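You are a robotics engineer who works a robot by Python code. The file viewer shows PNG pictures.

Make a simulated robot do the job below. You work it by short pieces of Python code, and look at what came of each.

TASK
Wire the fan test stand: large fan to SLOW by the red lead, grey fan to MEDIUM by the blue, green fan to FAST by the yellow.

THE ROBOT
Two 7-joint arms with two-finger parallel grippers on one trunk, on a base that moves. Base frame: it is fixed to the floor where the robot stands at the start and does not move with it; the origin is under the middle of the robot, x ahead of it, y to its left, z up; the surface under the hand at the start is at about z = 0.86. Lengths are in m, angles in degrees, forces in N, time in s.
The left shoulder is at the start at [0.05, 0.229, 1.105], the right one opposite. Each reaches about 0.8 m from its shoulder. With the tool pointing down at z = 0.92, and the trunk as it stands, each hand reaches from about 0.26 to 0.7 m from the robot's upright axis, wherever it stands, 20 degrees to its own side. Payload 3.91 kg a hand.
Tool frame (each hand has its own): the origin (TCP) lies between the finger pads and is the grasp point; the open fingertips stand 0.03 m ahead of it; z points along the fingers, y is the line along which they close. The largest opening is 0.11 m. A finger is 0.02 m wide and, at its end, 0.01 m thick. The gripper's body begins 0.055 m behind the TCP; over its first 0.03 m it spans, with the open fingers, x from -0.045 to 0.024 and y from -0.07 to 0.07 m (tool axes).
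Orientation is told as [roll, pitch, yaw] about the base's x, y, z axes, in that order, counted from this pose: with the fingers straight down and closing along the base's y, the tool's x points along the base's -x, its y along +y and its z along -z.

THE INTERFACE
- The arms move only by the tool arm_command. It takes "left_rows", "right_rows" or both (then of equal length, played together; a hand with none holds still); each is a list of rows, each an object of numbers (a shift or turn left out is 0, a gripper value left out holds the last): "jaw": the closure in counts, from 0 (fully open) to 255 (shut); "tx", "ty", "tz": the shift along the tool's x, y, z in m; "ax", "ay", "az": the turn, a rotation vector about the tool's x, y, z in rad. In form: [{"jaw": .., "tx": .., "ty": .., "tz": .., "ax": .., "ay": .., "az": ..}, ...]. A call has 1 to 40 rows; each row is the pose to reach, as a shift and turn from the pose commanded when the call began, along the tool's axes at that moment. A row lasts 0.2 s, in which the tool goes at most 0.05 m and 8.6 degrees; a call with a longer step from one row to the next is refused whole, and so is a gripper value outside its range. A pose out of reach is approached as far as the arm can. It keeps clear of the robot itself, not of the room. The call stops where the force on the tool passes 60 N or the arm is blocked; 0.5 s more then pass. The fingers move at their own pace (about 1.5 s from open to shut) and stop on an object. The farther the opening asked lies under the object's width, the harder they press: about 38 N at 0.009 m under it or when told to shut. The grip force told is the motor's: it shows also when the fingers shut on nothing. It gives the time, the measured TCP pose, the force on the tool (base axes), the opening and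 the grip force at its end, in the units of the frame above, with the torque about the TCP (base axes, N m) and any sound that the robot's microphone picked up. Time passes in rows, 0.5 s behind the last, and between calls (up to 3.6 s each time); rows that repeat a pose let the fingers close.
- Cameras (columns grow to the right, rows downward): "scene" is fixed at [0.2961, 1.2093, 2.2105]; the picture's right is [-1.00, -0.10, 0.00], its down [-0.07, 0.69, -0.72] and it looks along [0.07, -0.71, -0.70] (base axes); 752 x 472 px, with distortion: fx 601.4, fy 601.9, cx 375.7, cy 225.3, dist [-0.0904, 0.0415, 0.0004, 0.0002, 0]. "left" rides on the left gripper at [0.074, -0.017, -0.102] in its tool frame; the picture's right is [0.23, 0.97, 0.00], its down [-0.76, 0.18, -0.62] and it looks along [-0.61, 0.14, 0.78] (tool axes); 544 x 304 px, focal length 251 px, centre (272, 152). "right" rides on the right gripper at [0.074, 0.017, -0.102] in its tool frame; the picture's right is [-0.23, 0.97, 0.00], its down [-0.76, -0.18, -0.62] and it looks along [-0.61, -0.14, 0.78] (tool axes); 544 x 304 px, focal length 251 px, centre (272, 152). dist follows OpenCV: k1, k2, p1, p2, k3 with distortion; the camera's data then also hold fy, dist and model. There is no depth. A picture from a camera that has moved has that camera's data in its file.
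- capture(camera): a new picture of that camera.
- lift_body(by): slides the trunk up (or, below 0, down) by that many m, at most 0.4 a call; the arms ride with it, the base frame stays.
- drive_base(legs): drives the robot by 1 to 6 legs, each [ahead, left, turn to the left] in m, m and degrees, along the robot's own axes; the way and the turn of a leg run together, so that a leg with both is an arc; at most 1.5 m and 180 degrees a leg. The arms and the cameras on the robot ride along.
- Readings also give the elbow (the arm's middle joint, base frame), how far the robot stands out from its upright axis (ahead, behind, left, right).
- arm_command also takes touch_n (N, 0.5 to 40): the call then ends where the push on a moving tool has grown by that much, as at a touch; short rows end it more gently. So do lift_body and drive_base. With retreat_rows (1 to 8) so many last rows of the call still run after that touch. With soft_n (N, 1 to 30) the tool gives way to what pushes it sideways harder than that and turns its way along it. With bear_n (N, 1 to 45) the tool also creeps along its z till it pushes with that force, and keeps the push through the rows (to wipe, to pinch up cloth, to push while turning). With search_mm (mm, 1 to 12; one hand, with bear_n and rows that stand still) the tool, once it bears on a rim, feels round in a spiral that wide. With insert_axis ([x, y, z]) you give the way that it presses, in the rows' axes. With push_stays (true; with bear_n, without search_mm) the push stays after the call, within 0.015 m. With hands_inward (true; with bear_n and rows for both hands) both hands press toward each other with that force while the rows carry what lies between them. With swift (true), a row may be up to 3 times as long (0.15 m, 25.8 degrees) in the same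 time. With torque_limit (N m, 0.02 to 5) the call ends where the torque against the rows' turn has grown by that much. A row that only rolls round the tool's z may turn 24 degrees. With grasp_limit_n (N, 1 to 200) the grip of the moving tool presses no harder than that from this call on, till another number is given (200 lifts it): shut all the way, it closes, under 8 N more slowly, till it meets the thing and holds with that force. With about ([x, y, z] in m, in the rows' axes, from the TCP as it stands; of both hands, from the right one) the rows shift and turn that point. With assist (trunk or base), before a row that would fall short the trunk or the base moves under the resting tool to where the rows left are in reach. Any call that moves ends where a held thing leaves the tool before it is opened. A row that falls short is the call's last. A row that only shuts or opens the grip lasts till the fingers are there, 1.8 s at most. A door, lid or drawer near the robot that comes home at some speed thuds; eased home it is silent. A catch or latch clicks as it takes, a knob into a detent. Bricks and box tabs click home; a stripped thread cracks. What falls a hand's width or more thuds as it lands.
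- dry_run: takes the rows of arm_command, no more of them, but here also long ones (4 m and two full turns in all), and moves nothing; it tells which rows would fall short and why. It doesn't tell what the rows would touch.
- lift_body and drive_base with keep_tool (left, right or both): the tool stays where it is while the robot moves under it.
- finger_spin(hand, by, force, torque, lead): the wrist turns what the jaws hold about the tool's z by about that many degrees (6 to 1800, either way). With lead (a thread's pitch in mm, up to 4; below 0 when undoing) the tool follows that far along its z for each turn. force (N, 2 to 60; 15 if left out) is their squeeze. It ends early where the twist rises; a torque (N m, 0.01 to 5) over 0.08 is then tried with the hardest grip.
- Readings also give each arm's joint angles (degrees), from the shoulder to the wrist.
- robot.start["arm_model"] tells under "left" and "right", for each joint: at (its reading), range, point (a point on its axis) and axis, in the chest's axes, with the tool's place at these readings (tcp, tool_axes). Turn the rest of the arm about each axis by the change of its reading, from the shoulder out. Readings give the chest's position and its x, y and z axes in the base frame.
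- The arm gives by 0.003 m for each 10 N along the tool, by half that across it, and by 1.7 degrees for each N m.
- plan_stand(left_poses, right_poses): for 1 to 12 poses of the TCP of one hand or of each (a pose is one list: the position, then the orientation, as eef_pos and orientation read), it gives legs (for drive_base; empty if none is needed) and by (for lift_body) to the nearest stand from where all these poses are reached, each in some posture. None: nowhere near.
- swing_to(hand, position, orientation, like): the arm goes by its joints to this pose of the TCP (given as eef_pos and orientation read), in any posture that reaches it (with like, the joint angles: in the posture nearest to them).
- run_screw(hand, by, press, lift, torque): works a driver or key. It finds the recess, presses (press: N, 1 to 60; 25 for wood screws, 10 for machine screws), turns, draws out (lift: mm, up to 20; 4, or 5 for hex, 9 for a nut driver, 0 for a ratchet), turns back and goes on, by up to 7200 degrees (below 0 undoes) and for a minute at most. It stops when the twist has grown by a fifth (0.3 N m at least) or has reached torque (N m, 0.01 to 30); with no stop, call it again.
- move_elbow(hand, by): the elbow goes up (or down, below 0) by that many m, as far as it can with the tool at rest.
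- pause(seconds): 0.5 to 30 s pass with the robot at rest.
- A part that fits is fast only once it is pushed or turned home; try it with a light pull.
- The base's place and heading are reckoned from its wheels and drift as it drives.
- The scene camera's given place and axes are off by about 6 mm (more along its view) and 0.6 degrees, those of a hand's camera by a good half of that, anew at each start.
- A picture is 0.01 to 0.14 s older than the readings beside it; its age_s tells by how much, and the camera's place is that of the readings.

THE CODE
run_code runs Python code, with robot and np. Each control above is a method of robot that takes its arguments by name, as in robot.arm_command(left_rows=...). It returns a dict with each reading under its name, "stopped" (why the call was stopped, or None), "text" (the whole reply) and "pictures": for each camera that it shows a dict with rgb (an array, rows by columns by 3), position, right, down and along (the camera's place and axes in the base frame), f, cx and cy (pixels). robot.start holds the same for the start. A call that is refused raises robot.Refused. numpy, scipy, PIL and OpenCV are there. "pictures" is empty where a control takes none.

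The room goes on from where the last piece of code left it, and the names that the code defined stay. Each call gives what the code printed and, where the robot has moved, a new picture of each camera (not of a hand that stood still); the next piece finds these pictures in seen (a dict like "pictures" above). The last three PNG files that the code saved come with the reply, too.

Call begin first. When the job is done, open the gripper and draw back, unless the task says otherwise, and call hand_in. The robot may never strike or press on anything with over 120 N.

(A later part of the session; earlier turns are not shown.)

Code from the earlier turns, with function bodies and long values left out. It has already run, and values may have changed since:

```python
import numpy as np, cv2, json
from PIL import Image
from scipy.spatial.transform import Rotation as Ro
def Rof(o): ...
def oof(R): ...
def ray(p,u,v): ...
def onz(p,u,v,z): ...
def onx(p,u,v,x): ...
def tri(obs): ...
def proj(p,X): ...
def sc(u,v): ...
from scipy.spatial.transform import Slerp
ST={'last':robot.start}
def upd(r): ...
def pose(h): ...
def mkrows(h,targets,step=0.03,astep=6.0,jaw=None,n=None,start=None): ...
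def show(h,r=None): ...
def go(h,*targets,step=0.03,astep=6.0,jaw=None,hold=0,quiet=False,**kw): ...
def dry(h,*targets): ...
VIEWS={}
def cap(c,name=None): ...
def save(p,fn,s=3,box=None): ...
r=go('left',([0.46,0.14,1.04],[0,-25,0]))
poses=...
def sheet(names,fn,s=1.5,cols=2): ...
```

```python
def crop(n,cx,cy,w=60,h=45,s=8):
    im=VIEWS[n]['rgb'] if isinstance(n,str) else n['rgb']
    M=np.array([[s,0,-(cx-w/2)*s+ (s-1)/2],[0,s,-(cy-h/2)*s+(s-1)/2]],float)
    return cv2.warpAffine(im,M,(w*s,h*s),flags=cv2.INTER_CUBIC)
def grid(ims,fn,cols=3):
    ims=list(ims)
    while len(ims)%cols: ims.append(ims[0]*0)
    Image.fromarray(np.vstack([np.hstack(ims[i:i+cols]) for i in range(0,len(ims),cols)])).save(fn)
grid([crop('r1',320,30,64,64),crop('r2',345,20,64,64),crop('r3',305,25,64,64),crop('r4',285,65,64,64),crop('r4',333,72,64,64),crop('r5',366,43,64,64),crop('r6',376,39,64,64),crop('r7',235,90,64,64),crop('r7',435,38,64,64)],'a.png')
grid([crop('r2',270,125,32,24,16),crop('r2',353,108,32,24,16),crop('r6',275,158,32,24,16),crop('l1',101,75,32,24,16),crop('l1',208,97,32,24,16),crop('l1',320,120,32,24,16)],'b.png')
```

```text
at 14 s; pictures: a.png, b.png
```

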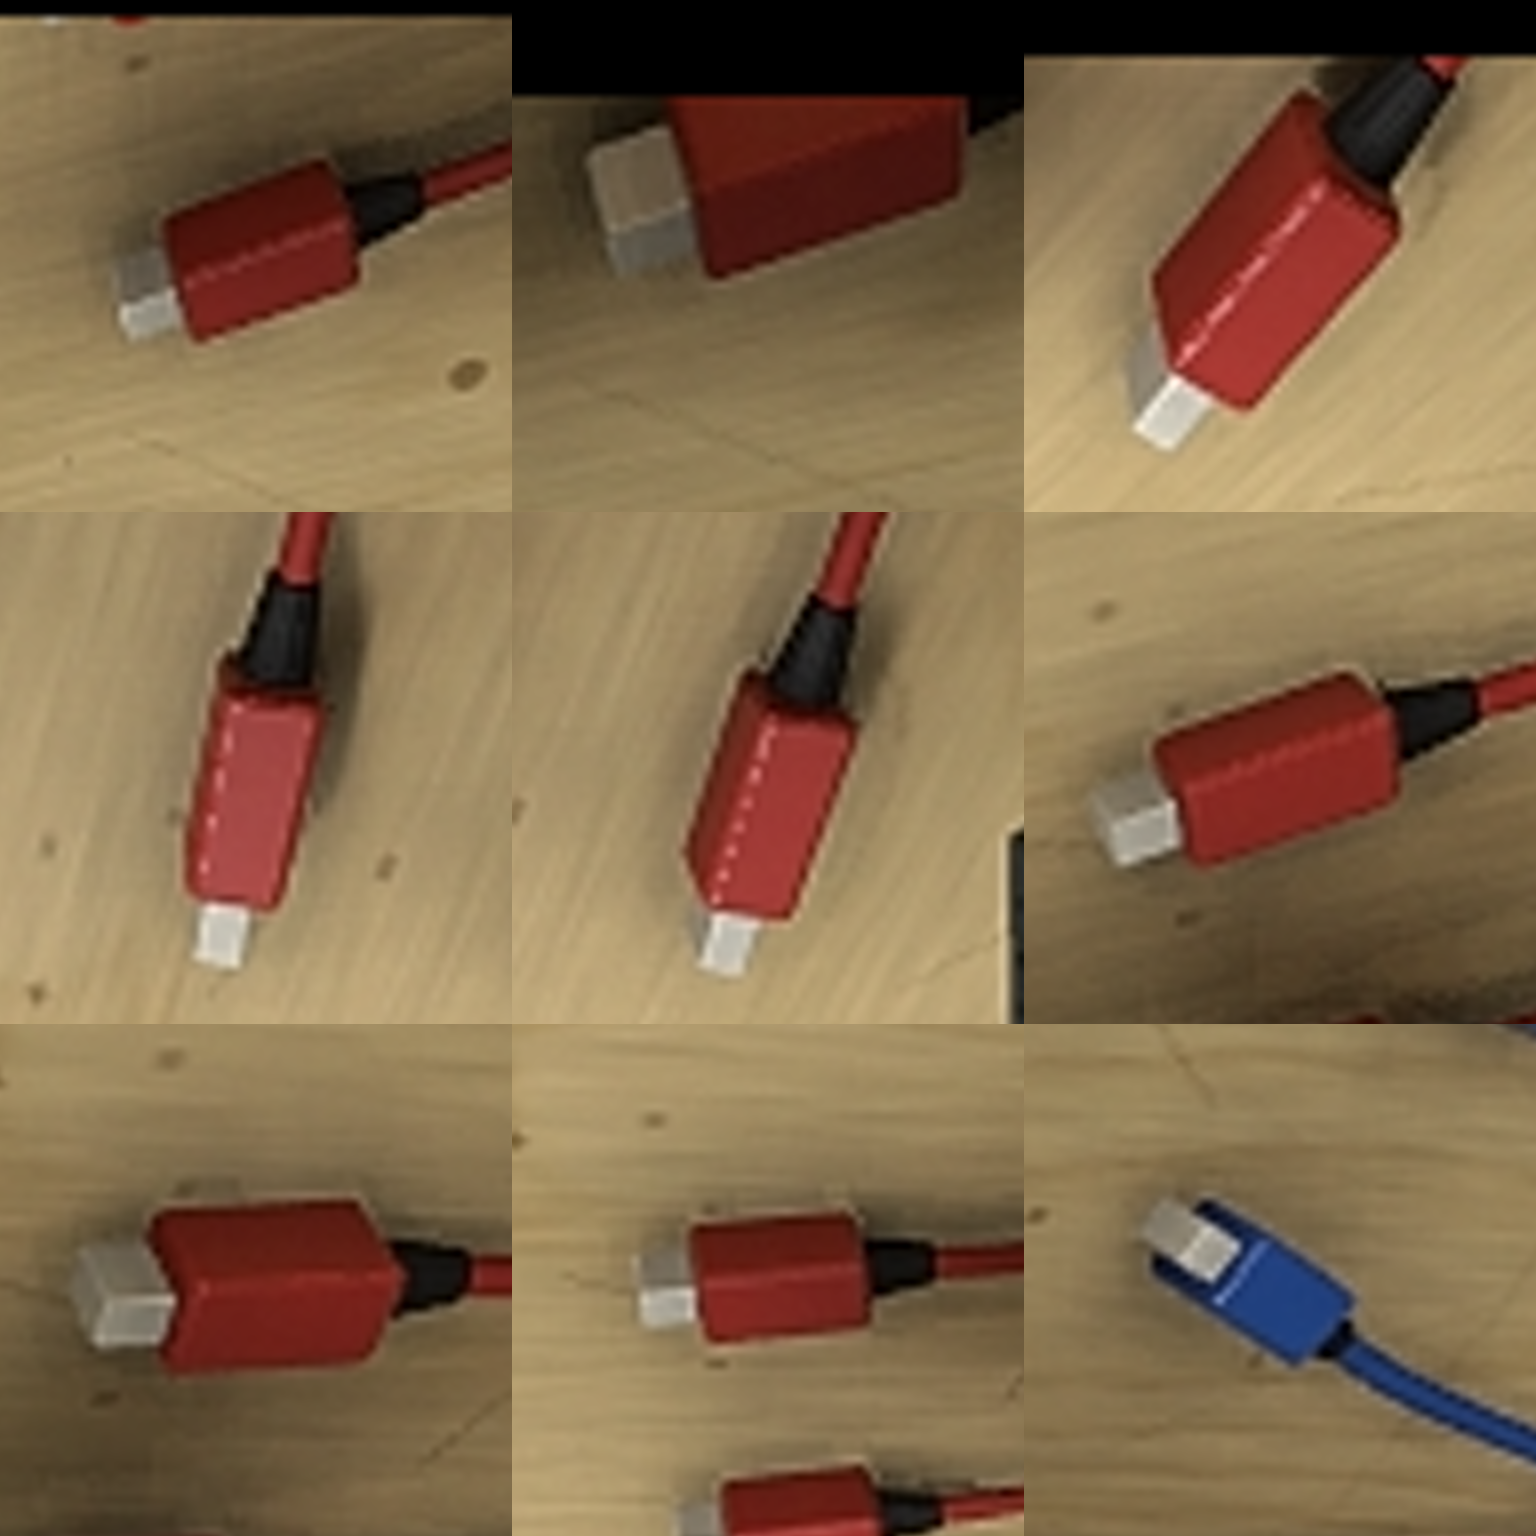

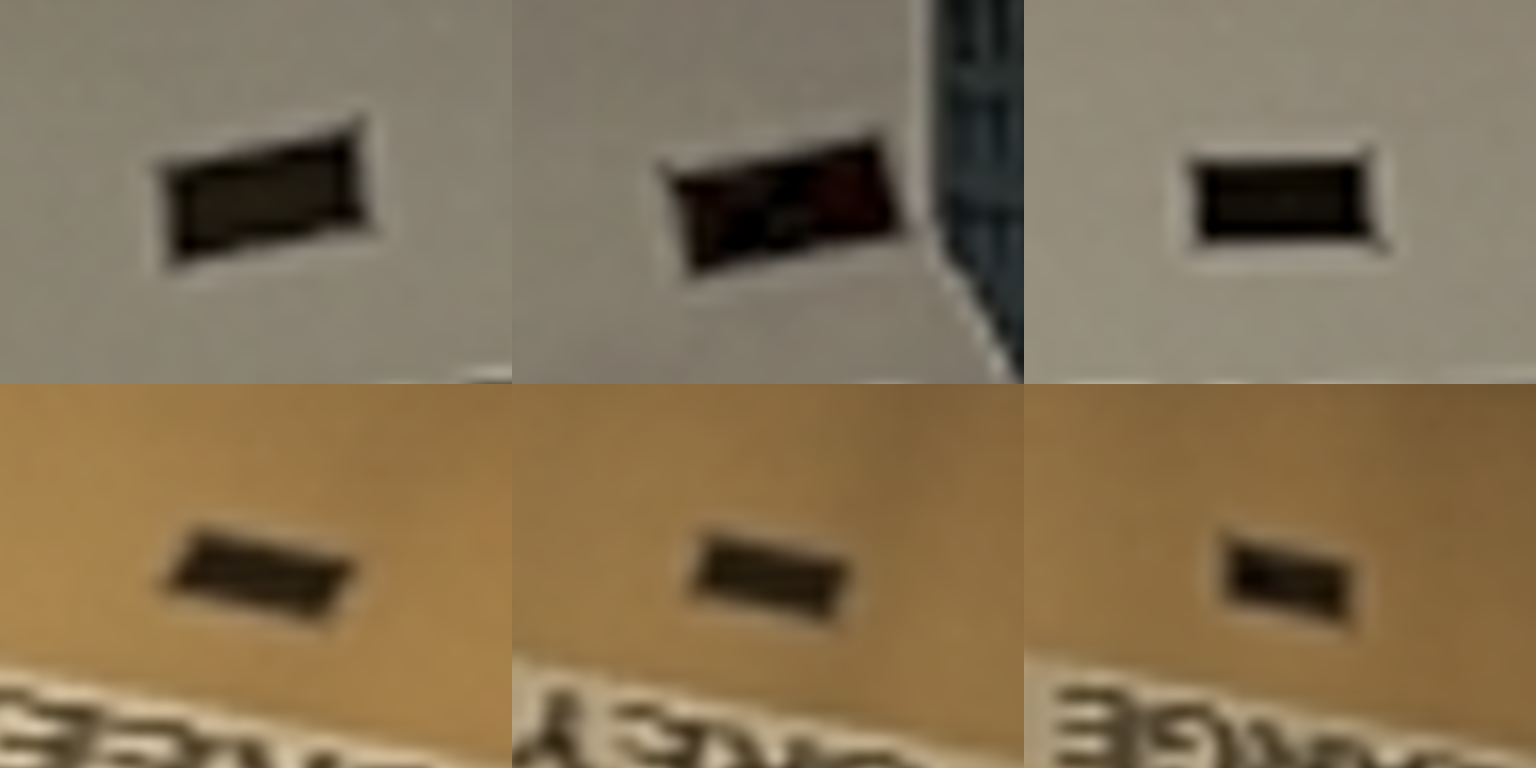

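```python
from scipy.optimize import least_squares
def nominal(p):
    R=p['R'];C=np.column_stack([p['right'],p['down'],p['along']])
    return R.T@(p['position']-p['tcp']), R.T@C
for n in ['r1','r2','r3','r4','r5','r6','r7','l1']:
    t,C=nominal(VIEWS[n]);print(n,t,C.T.ravel())
# masks of the gripper (open)
def gmask(c):
    m=np.full((304,544),255,np.uint8)
    if c=='right': poly=[(20,304),(60,225),(85,205),(125,150),(160,115),(182,115),(195,145),(170,205),(385,172),(358,115),(358,72),(390,72),(425,95),(475,155),(510,175),(544,250),(544,304)]
    else: poly=[(0,304),(0,260),(25,195),(55,150),(85,138),(130,88),(168,66),(192,70),(192,112),(162,158),(375,190),(352,140),(368,110),(390,112),(420,145),(465,208),(544,285),(544,304)]
    cv2.fillPoly(m,[np.array(poly)],0); return m
def projN(p,X):
    d=X-p['position']; z=d@p['along']
    return np.stack([p['cx']+p['f']*(d@p['right'])/z,p['cy']+p['f']*(d@p['down'])/z],-1),z
def ortho(p,z,x0,x1,y0,y1,res=0.0005):
    xs=np.arange(x1,x0,-res);ys=np.arange(y1,y0,-res)
    X=np.stack(list(np.meshgrid(xs,ys,indexing='ij'))+[np.full((len(xs),len(ys)),z)],-1)
    uv,dz=projN(p,X);uv=uv.astype(np.float32);uv[dz<0.01]=-10
    im=cv2.remap(p['rgb'],uv[...,0],uv[...,1],cv2.INTER_CUBIC)
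    m=cv2.remap(gmask(p['cam']),uv[...,0],uv[...,1],cv2.INTER_NEAREST)
    return im,m,uv
ims=[ortho(VIEWS['r%d'%i],0.86,0.40,0.66,-0.5,-0.2)[0] for i in range(1,8)]
grid(ims,'a.png',3)
```

```text
r1 [ 0.075   0.0152 -0.1014] [-0.2275  0.9738 -0.0001 -0.7612 -0.1779 -0.6236 -0.6074 -0.1418  0.7817]
r2 [ 0.0736  0.0174 -0.1019] [-0.2269  0.974  -0.0007 -0.7611 -0.1777 -0.6239 -0.6077 -0.141   0.7816]
r3 [ 0.0727  0.0162 -0.1021] [-0.2258  0.9742  0.0017 -0.7622 -0.1754 -0.623  -0.6067 -0.1422  0.7821]
r4 [ 0.0745  0.0181 -0.1028] [-0.2276  0.9738 -0.0003 -0.7609 -0.178  -0.6239 -0.6076 -0.1417  0.7816]
r5 [ 0.074   0.0176 -0.1011] [-0.2263  0.9741 -0.0001 -0.7622 -0.1771 -0.6227 -0.6066 -0.1409  0.7824]
r6 [ 0.0734  0.0178 -0.1014] [-0.2319  0.9727  0.0008 -0.7597 -0.1806 -0.6245 -0.6073 -0.1455  0.781 ]
r7 [ 0.0738  0.0172 -0.1005] [-0.2245  0.9744  0.0006 -0.7611 -0.175  -0.6245 -0.6085 -0.1407  0.781 ]
l1 [ 0.0734 -0.0189 -0.104 ] [ 0.2286  0.9735 -0.0004 -0.7615  0.1787 -0.623  -0.6064  0.1428  0.7822]
at 14 s; pictures: a.png
```

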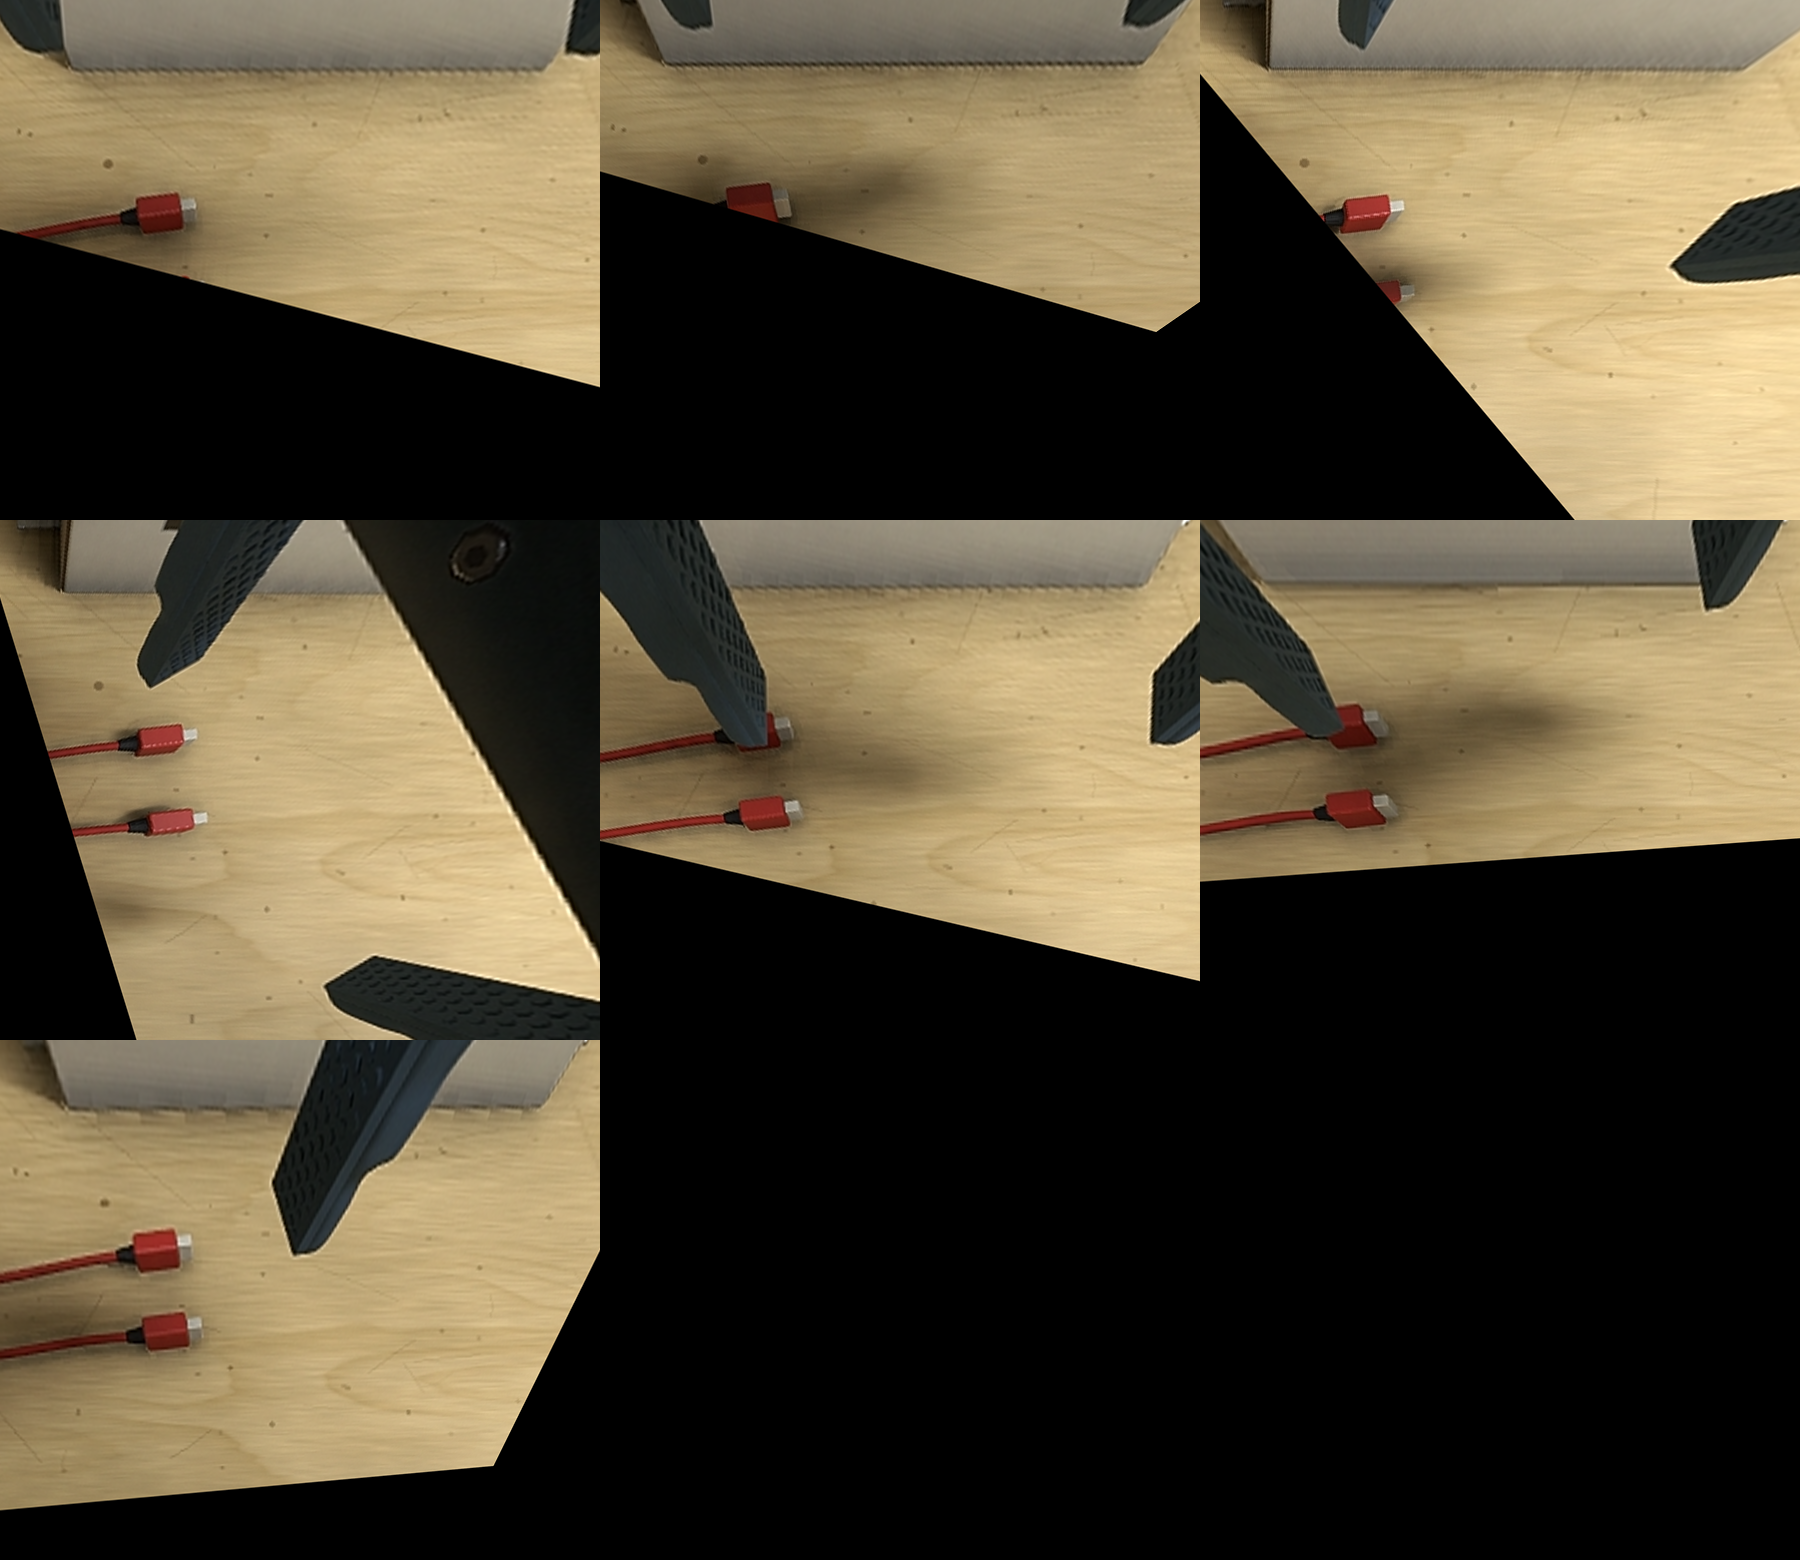

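```python
r=robot.capture(camera='right');print(r.keys());print(r['text']);print(r['pictures']['right']['position'],VIEWS['r7']['position'])
def hp(im):
    g=cv2.cvtColor(im,cv2.COLOR_RGB2GRAY).astype(np.float32)
    return cv2.GaussianBlur(g,(0,0),1.0)/ (cv2.GaussianBlur(g,(0,0),6)+1)-1
def woodmask(im):
    h=cv2.cvtColor(im,cv2.COLOR_RGB2HSV)
    m=((h[...,0]>14)&(h[...,0]<30)&(h[...,1]>60)&(h[...,2]>70)).astype(np.uint8)
    return cv2.morphologyEx(m,cv2.MORPH_CLOSE,np.ones((5,5),np.uint8))
def tracks(views,z,box,hw=12,sr=14,thr=0.75,res=0.0005):
    O=[ortho(p,z,*box,res=res) for p in views]
    H=[hp(o[0]) for o in O]
    M=[cv2.erode(((o[1]>0)&(woodmask(o[0])>0)).astype(np.uint8),np.ones((2*hw+9,2*hw+9),np.uint8)) for o in O]
    T=[];used=np.zeros_like(M[0])
    for i in range(len(O)):
        mm=M[i].copy();mm[used>0]=0;b=hw+sr+2;mm[:b]=0;mm[-b:]=0;mm[:,:b]=0;mm[:,-b:]=0
        c=cv2.goodFeaturesToTrack(H[i],80,0.04,12,mask=mm,blockSize=7)
        if c is None: continue
        for x,y in c[:,0].astype(int):
            tp=H[i][y-hw:y+hw+1,x-hw:x+hw+1];tr=[(i,*O[i][2][y,x])]
            for j in range(len(O)):
                if j==i or not M[j][y,x]: continue
                s=cv2.matchTemplate(H[j][y-hw-sr:y+hw+sr+1,x-hw-sr:x+hw+sr+1],tp,cv2.TM_CCOEFF_NORMED)
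                _,mx,_,(a,b_)=cv2.minMaxLoc(s)
                if mx<thr or a in(0,2*sr) or b_ in (0,2*sr): continue
                da=0.5*(s[b_,a-1]-s[b_,a+1])/(s[b_,a-1]-2*mx+s[b_,a+1]);db=0.5*(s[b_-1,a]-s[b_+1,a])/(s[b_-1,a]-2*mx+s[b_+1,a])
                xx,yy=x+a-sr+da,y+b_-sr+db
                uv=[cv2.getRectSubPix(np.ascontiguousarray(O[j][2][...,k]),(1,1),(float(xx),float(yy)))[0,0] for k in (0,1)]
                tr.append((j,*uv))
            if len(tr)>=2: T.append(tr);cv2.circle(used,(int(x),int(y)),10,1,-1)
    return T
def corr(p,he,dv=np.zeros(6)):
    C=np.column_stack([p['right'],p['down'],p['along']])
    q=dict(p);q['position']=p['position']+C@he[:3]+dv[:3]
    C2=Ro.from_rotvec(dv[3:]).as_matrix()@C@Ro.from_rotvec(he[3:6]).as_matrix()
    q['right'],q['down'],q['along']=C2.T
    return q
def ba(views,T,z0=0.86):
    n=len(views);ob=np.array([(k,j,u,v) for k,tr in enumerate(T) for j,u,v in tr]);K=ob[:,0].astype(int);J=ob[:,1].astype(int)
    def f(x,raw=False):
        he=x[:6];z=x[6];dv=x[7:].reshape(n,6);qs=[corr(p,he,d) for p,d in zip(views,dv)]
        X=np.zeros((len(ob),3));W=np.zeros(len(ob))
        for j,q in enumerate(qs):
            s=J==j;d=q['along']+np.outer((ob[s,2]-q['cx'])/q['f'],q['right'])+np.outer((ob[s,3]-q['cy'])/q['f'],q['down'])
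            t=(z-q['position'][2])/d[:,2];X[s]=q['position']+d*t[:,None];W[s]=1/t**2
        Xm=np.stack([np.bincount(K,X[:,a]*W)/np.bincount(K,W) for a in range(3)],1)
        e=np.zeros((len(ob),2))
        for j,q in enumerate(qs):
            s=J==j;e[s]=projN(q,Xm[K[s]])[0]-ob[s,2:]
        if raw: return e,qs
        e=e/0.3;e=e/np.sqrt(np.sqrt(1+(e**2).sum(1,keepdims=True)/2))/np.sqrt(np.sqrt(1+(e**2).sum(1,keepdims=True)/20))
        return np.r_[e.ravel(),he[:3]/0.003,he[3:]/0.006,(dv[:,:3]/0.0005).ravel(),(dv[:,3:]/0.002).ravel()]
    s=least_squares(f,np.r_[np.zeros(6),z0,np.zeros(6*n)],x_scale=0.001)
    e,qs=f(s.x,True);cov=np.linalg.inv(s.jac.T@s.jac)
    print('n',len(T),len(ob),'med err',np.median(np.linalg.norm(e,axis=1)),'he',s.x[:3],np.degrees(s.x[3:6]),'z',s.x[6],'sd',np.sqrt(np.diag(cov))[:7])
    dv=s.x[7:].reshape(n,6);print(np.c_[dv[:,:3]*1000,np.degrees(dv[:,3:])].round(2))
    return s.x[:6],s.x[6],qs
names=['r%d'%i for i in range(1,8)];vs=[VIEWS[n] for n in names]
T=tracks(vs,0.86,(0.38,0.625,-0.55,-0.15))
heR,zt,qs=ba(vs,T)
Q=dict(zip(names,qs))
```

```text
dict_keys(['stopped', 'text', 'taken', 'pictures'])
taken
[ 0.3759 -0.3134  1.088 ] [ 0.3759 -0.3134  1.088 ]
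n 121 467 med err 0.07511433084421991 he [ 0.0019  0.0012 -0.0012] [-0.3111  0.1634  0.1617] z 0.8640509304099032 sd [0.0006 0.0012 0.0009 0.0013 0.0026 0.0022 0.0018]
[[ 0.13  0.73  0.38  0.09 -0.05  0.07]
 [ 0.24 -0.41 -0.28 -0.02  0.02 -0.08]
 [-0.31  0.23  0.05  0.05 -0.02 -0.  ]
 [ 0.06 -0.53  0.1  -0.1  -0.02  0.  ]
 [-0.58  0.55 -0.17  0.03  0.04 -0.05]
 [ 0.28 -0.23 -0.49 -0.13  0.02  0.08]
 [ 0.17 -0.35  0.42  0.01 -0.02 -0.01]]
at 14 s; pictures: none, as the robot has not moved
```

```python
def cp(n,cx,cy,a,b,w=64,h=64,s=8): return (Q[n],cx-w/2+(a%(w*s)-(s-1)/2)/s,cy-h/2+(b%(h*s)-(s-1)/2)/s)
A=lambda a,b:cp('r1',320,30,a,b);B=lambda a,b:cp('r3',305,25,a,b);C=lambda a,b:cp('r4',333,72,a,b)
for nm,o in dict(trl=[A(345,225),B(1330,165),C(770,712)],trr=[A(360,283),B(1402,222),C(858,722)],tfr=[A(197,344),B(1248,412),C(792,920)],tfl=[A(178,283),B(1170,370),C(708,912)],brl=[A(322,160),B(1300,90),C(745,670)],bfl=[A(162,220),B(1152,280),C(683,855)],
   mtl=[A(120,305),B(1133,430),C(700,970)],mtr=[A(130,342),B(1168,452),C(742,975)],mbl=[A(113,262),B(1127,370)]).items(): print(nm,tri(o))
def blob(p,u,v,r=10):
    g=cv2.cvtColor(p['rgb'],cv2.COLOR_RGB2GRAY).astype(float);u0,v0=int(round(u)),int(round(v))
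    w=cv2.resize(g[v0-r:v0+r+1,u0-r:u0+r+1],None,fx=8,fy=8,interpolation=cv2.INTER_LINEAR)
    c=w.shape[0]//2;lo=np.percentile(w[c-24:c+24,c-24:c+24],15);hi=np.median(w)
    m=(w<(lo+hi)/2).astype(np.uint8);n,lab,st,ce=cv2.connectedComponentsWithStats(m)
    k=1+np.argmin(np.linalg.norm(ce[1:]-c,axis=1))
    cont=max(cv2.findContours((lab==k).astype(np.uint8),cv2.RETR_EXTERNAL,cv2.CHAIN_APPROX_NONE)[0],key=len)[:,0]
    off=np.array([u0-r,v0-r])
    return (ce[k]-3.5)/8+off,(cont-3.5)/8+off
SO={}
for nm,gs in dict(FAST={'r1':(331,107),'r2':(353,108),'r5':(379,166),'r6':(343,157),'r7':(241,187)},MEDIUM={'r1':(267,120),'r2':(270,125),'r3':(303,148),'r5':(306,177),'r6':(275,158),'r7':(176,191)},SLOW={'r1':(207,132),'r2':(194,140),'r3':(255,177),'r5':(238,189),'r6':(200,159)}).items():
    bl={n:blob(Q[n],*uv) for n,uv in gs.items()}
    X,e=tri([(Q[n],*b[0]) for n,b in bl.items()]);SO[nm]=X;print(nm,X,e)
    for n,b in bl.items():
        Pp=np.array([onx(Q[n],*uv,X[0]) for uv in b[1]]);print('  ',n,(np.percentile(Pp,93,axis=0)-np.percentile(Pp,7,axis=0))[1:]*1000)
```

```text
trl (array([ 0.5449, -0.268 ,  0.8762]), [0.0006, 0.0005, 0.0003])
trr (array([ 0.5529, -0.2666,  0.8766]), [0.0002, 0.0003, 0.0001])
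tfr (array([ 0.5556, -0.2863,  0.8771]), [0.0, 0.0001, 0.0001])
tfl (array([ 0.5471, -0.2879,  0.8771]), [0.0001, 0.0001, 0.0002])
brl (array([ 0.5446, -0.2683,  0.8642]), [0.0001, 0.0001, 0.0001])
bfl (array([ 0.5466, -0.2876,  0.8649]), [0.0001, 0.0001, 0.0002])
mtl (array([ 0.5497, -0.2948,  0.8752]), [0.0004, 0.0002, 0.0002])
mtr (array([ 0.554 , -0.2941,  0.8757]), [0.0001, 0.0003, 0.0002])
mbl (array([ 0.5497, -0.2943,  0.8668]), [0.0004, 0.0004])
FAST [ 0.6236 -0.2757  0.9057] [0.0, 0.0, 0.0001, 0.0, 0.0]
   r1 [11.1947  6.1074]
   r2 [10.9066  5.8957]
   r5 [11.2397  6.2227]
   r6 [11.1832  6.2322]
   r7 [11.2841  6.1476]
MEDIUM [ 0.6236 -0.3498  0.9055] [0.0, 0.0, 0.0, 0.0, 0.0, 0.0001]
   r1 [11.2909  6.1666]
   r2 [11.0951  6.0811]
   r3 [11.2528  6.1523]
   r5 [11.044   6.1782]
   r6 [10.8832  5.9405]
   r7 [11.2511  6.1614]
SLOW [ 0.6226 -0.4242  0.9063] [0.0007, 0.0028, 0.0011, 0.0007, 0.0005]
   r1 [11.2124  6.0927]
   r2 [15.8569 12.4148]
   r3 [10.794   6.1543]
   r5 [11.1114  6.1986]
   r6 [11.0815  6.0654]
at 14 s; pictures: none, as the robot has not moved
```

```python
poses=[([0.53,0.20,0.96],[0,-30,0]),([0.52,0.07,0.97],[0,-25,-20]),([0.52,0.17,0.97],[0,-20,30]),([0.47,0.28,0.98],[0,0,45]),([0.42,0.31,0.97],[0,5,0]),([0.44,0.18,1.0],[-10,0,-30]),([0.42,0.0,0.98],[0,0,-70])]
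for i,ps in enumerate(poses):
    go('left',ps,hold=1); cap('left','l%d'%(i+2))
sheet(['l%d'%i for i in range(2,9)],'a.png')
```

```text
left t 15.5 pos [0.5307, 0.1999, 0.9618] ori [-0.1, -30.2, 0.2] F [0.2, 0.4, -0.2] T [0.0, 0.02, -0.02] open 0.11 grip 0.0 J [107.3, 47.4, -108.5, 109.1, 71.3, -67.0, 67.1] stop None
left t 17.1 pos [0.5178, 0.0688, 0.9685] ori [-0.2, -25.1, -20.2] F [-0.4, 0.7, 0.2] T [0.07, 0.0, 0.01] open 0.11 grip 0.0 J [105.6, 30.2, -103.5, 101.9, 81.8, -66.2, 54.7] stop None
left t 19.2 pos [0.5213, 0.1695, 0.9712] ori [-0.1, -20.0, 30.2] F [-0.2, -0.1, -0.1] T [-0.03, 0.0, 0.03] open 0.11 grip 0.2 J [110.1, 34.2, -108.1, 98.9, 85.3, -82.2, 94.1] stop None
left t 20.7 pos [0.4689, 0.2787, 0.9799] ori [0.1, -0.1, 45.0] F [-0.1, 0.0, 0.1] T [0.02, 0.02, 0.05] open 0.11 grip 0.1 J [110.6, 54.4, -105.8, 99.1, 101.8, -89.3, 88.0] stop None
left t 22.9 pos [0.4198, 0.3116, 0.9691] ori [-0.1, 5.2, 0.0] F [0.1, -0.1, -0.4] T [-0.02, 0.02, 0.02] open 0.11 grip 0.1 J [109.5, 62.9, -104.6, 105.6, 102.7, -94.3, 41.6] stop None
left t 24.8 pos [0.4423, 0.1809, 1.0012] ori [-9.9, 0.1, -29.9] F [0.7, 0.0, 0.2] T [0.0, 0.04, 0.01] open 0.11 grip 0.1 J [107.1, 46.6, -97.6, 101.4, 111.5, -88.5, 24.4] stop None
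left t 26.8 pos [0.4175, 0.0013, 0.9794] ori [0.2, 0.2, -70.1] F [0.7, 0.0, -0.2] T [-0.06, 0.0, 0.02] open 0.11 grip 0.1 J [105.8, 15.1, -96.8, 96.1, 104.7, -86.1, 9.5] stop None
at 27 s; pictures: scene, left, a.png
```

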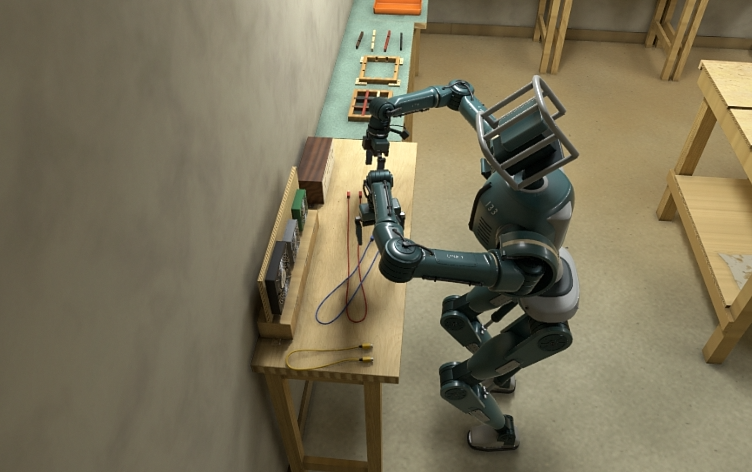

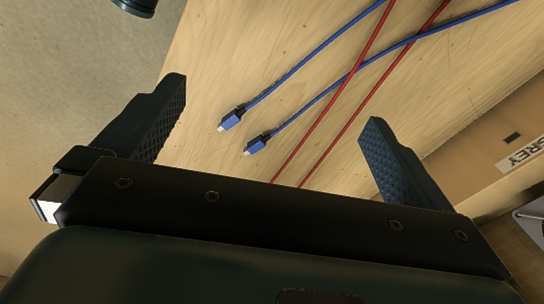

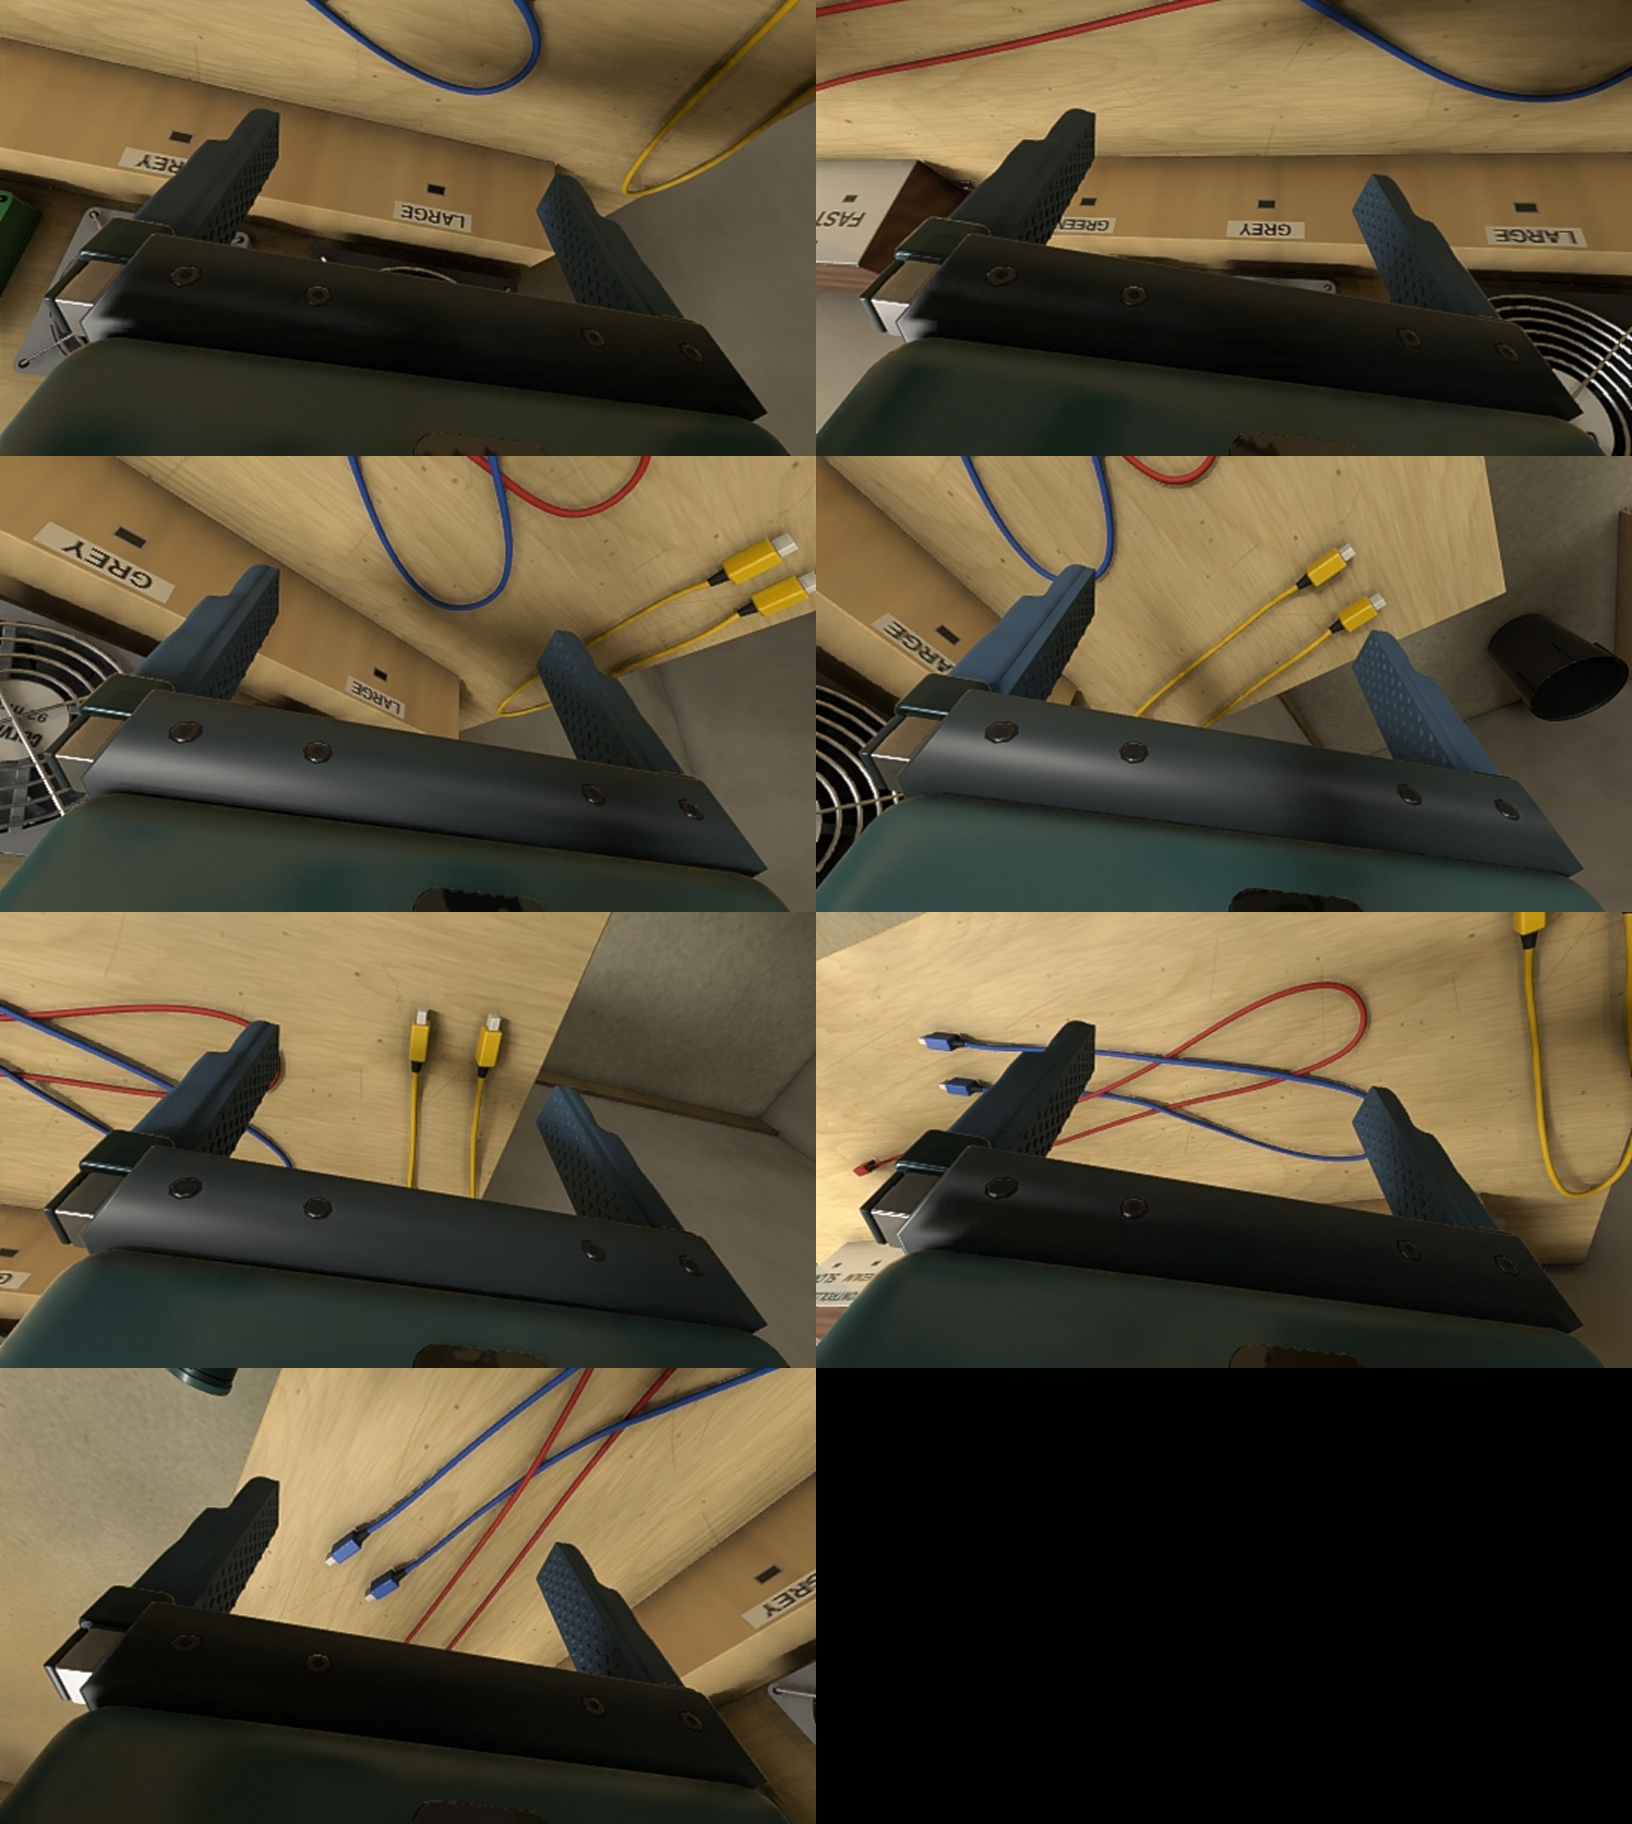

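```python
names=['l%d'%i for i in range(1,9)];vs=[VIEWS[n] for n in names]
T=tracks(vs,0.864,(0.33,0.625,-0.15,0.40),thr=0.7)
heL,ztl,qs=ba(vs,T,0.864)
Q.update(dict(zip(names,qs)))
for nm,gs in dict(GREEN={'l1':(101,75),'l3':(185,134)},GREY={'l1':(208,97),'l2':(120,91),'l3':(300,136),'l4':(87,54),'l8':(511,137)},LARGE={'l1':(320,120),'l2':(291,126),'l3':(473,138),'l4':(254,146),'l5':(88,119)}).items():
    bl={n:blob(Q[n],*uv,r=12) for n,uv in gs.items()}
    X,e=tri([(Q[n],*b[0]) for n,b in bl.items()]);SO[nm]=X;print(nm,X,e)
    for n,b in bl.items():
        Pp=np.array([onx(Q[n],*uv,X[0]) for uv in b[1]]);print('  ',n,(np.percentile(Pp,93,axis=0)-np.percentile(Pp,7,axis=0))[1:]*1000)
grid([crop('l8',380,50,128,96,6),crop('l7',280,110,128,96,6),crop('l7',200,120,128,96,6),crop('l6',305,95,128,96,6),crop('l8',245,135,128,96,6),crop('l5',350,90,128,96,6)],'a.png',2)
```

```text
n 236 727 med err 0.6097334963260066 he [-0.0033  0.0014 -0.0023] [-0.2023 -0.0212 -0.2596] z 0.8587175932737648 sd [0.0004 0.0008 0.0007 0.0014 0.0019 0.0017 0.0011]
[[-0.34  0.24 -0.38  0.09 -0.   -0.02]
 [ 0.53  0.15 -0.13  0.01 -0.04  0.02]
 [-0.81  0.12  0.32  0.03  0.03  0.04]
 [ 0.41  0.09  0.08 -0.11 -0.01 -0.03]
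 [ 0.05 -0.21  0.23 -0.03  0.05  0.01]
 [-0.01  0.08  0.32  0.02 -0.01  0.06]
 [ 0.03 -0.2  -0.27 -0.05 -0.05 -0.  ]
 [ 0.14 -0.27 -0.18 -0.07  0.02 -0.03]]
GREEN [ 0.6266 -0.0602  0.9001] [0.0, 0.0]
   l1 [11.0943  5.8176]
   l3 [11.148   6.1122]
GREY [0.6249 0.0708 0.9011] [0.0001, 0.0001, 0.0001, 0.0003, 0.0001]
   l1 [10.9592  5.7271]
   l2 [10.8872  5.8165]
   l3 [10.8408  5.7077]
   l4 [10.9495  5.7987]
   l8 [11.1858  5.9149]
LARGE [0.6248 0.226  0.9009] [0.0001, 0.0, 0.0001, 0.0001, 0.0001]
   l1 [10.8769  5.7874]
   l2 [10.8559  5.7296]
   l3 [11.2812  5.9247]
   l4 [10.8739  5.6846]
   l5 [11.1823  6.0255]
at 27 s; pictures: a.png
```

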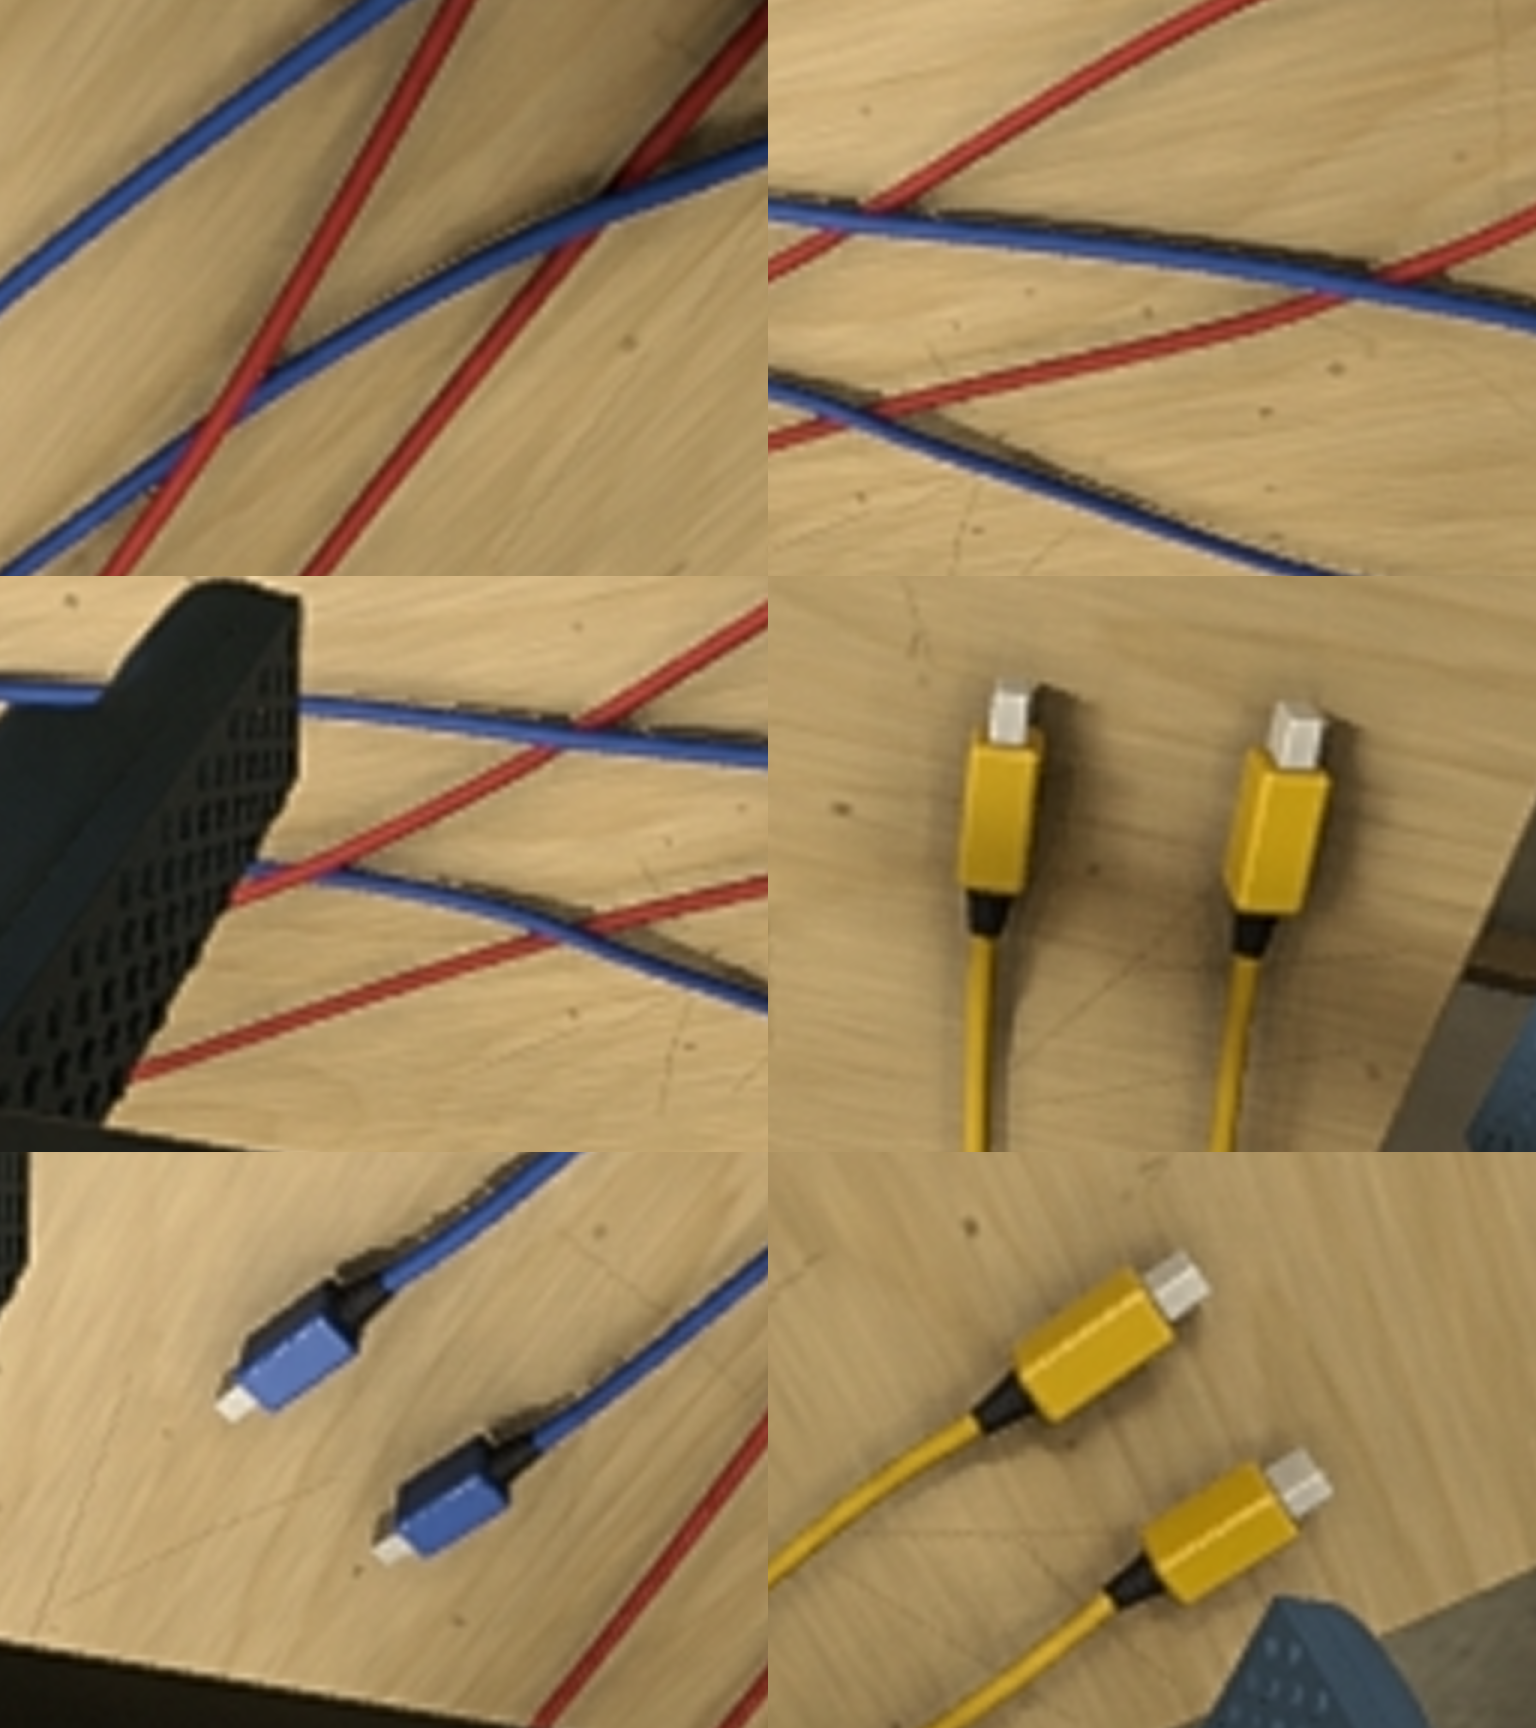

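```python
def resid(qs,T,z):
    out=[]
    for tr in T:
        X=np.array([onz(qs[j],u,v,z) for j,u,v in tr]);Xm=X.mean(0)
        out.append((Xm,max(np.linalg.norm(proj(qs[j],Xm)-[u,v]) for j,u,v in tr)))
    return out
rs=resid(qs,T,ztl)
def mosaic(qq,z,box,res=0.001):
    acc=[];
    for q in qq:
        im,m,uv=ortho(q,z,*box,res=res);a=im.astype(float);a[m==0]=np.nan
        a=a*(170/np.nanpercentile(a[...,0],70));acc.append(a)
    import warnings
    with warnings.catch_warnings():
        warnings.simplefilter('ignore');return np.nan_to_num(np.nanmedian(acc,0)).clip(0,255).astype(np.uint8)
box=(0.30,0.66,-0.55,0.45)
mo=mosaic([Q[n] for n in Q],0.862,box,0.0006).copy()
for X,e in rs: cv2.circle(mo,(int((box[3]-X[1])/0.0006),int((box[1]-X[0])/0.0006)),3,(0,255,0) if e<0.5 else (255,0,255),1)
Image.fromarray(mo).save('a.png')
```

```text
at 27 s; pictures: a.png
```

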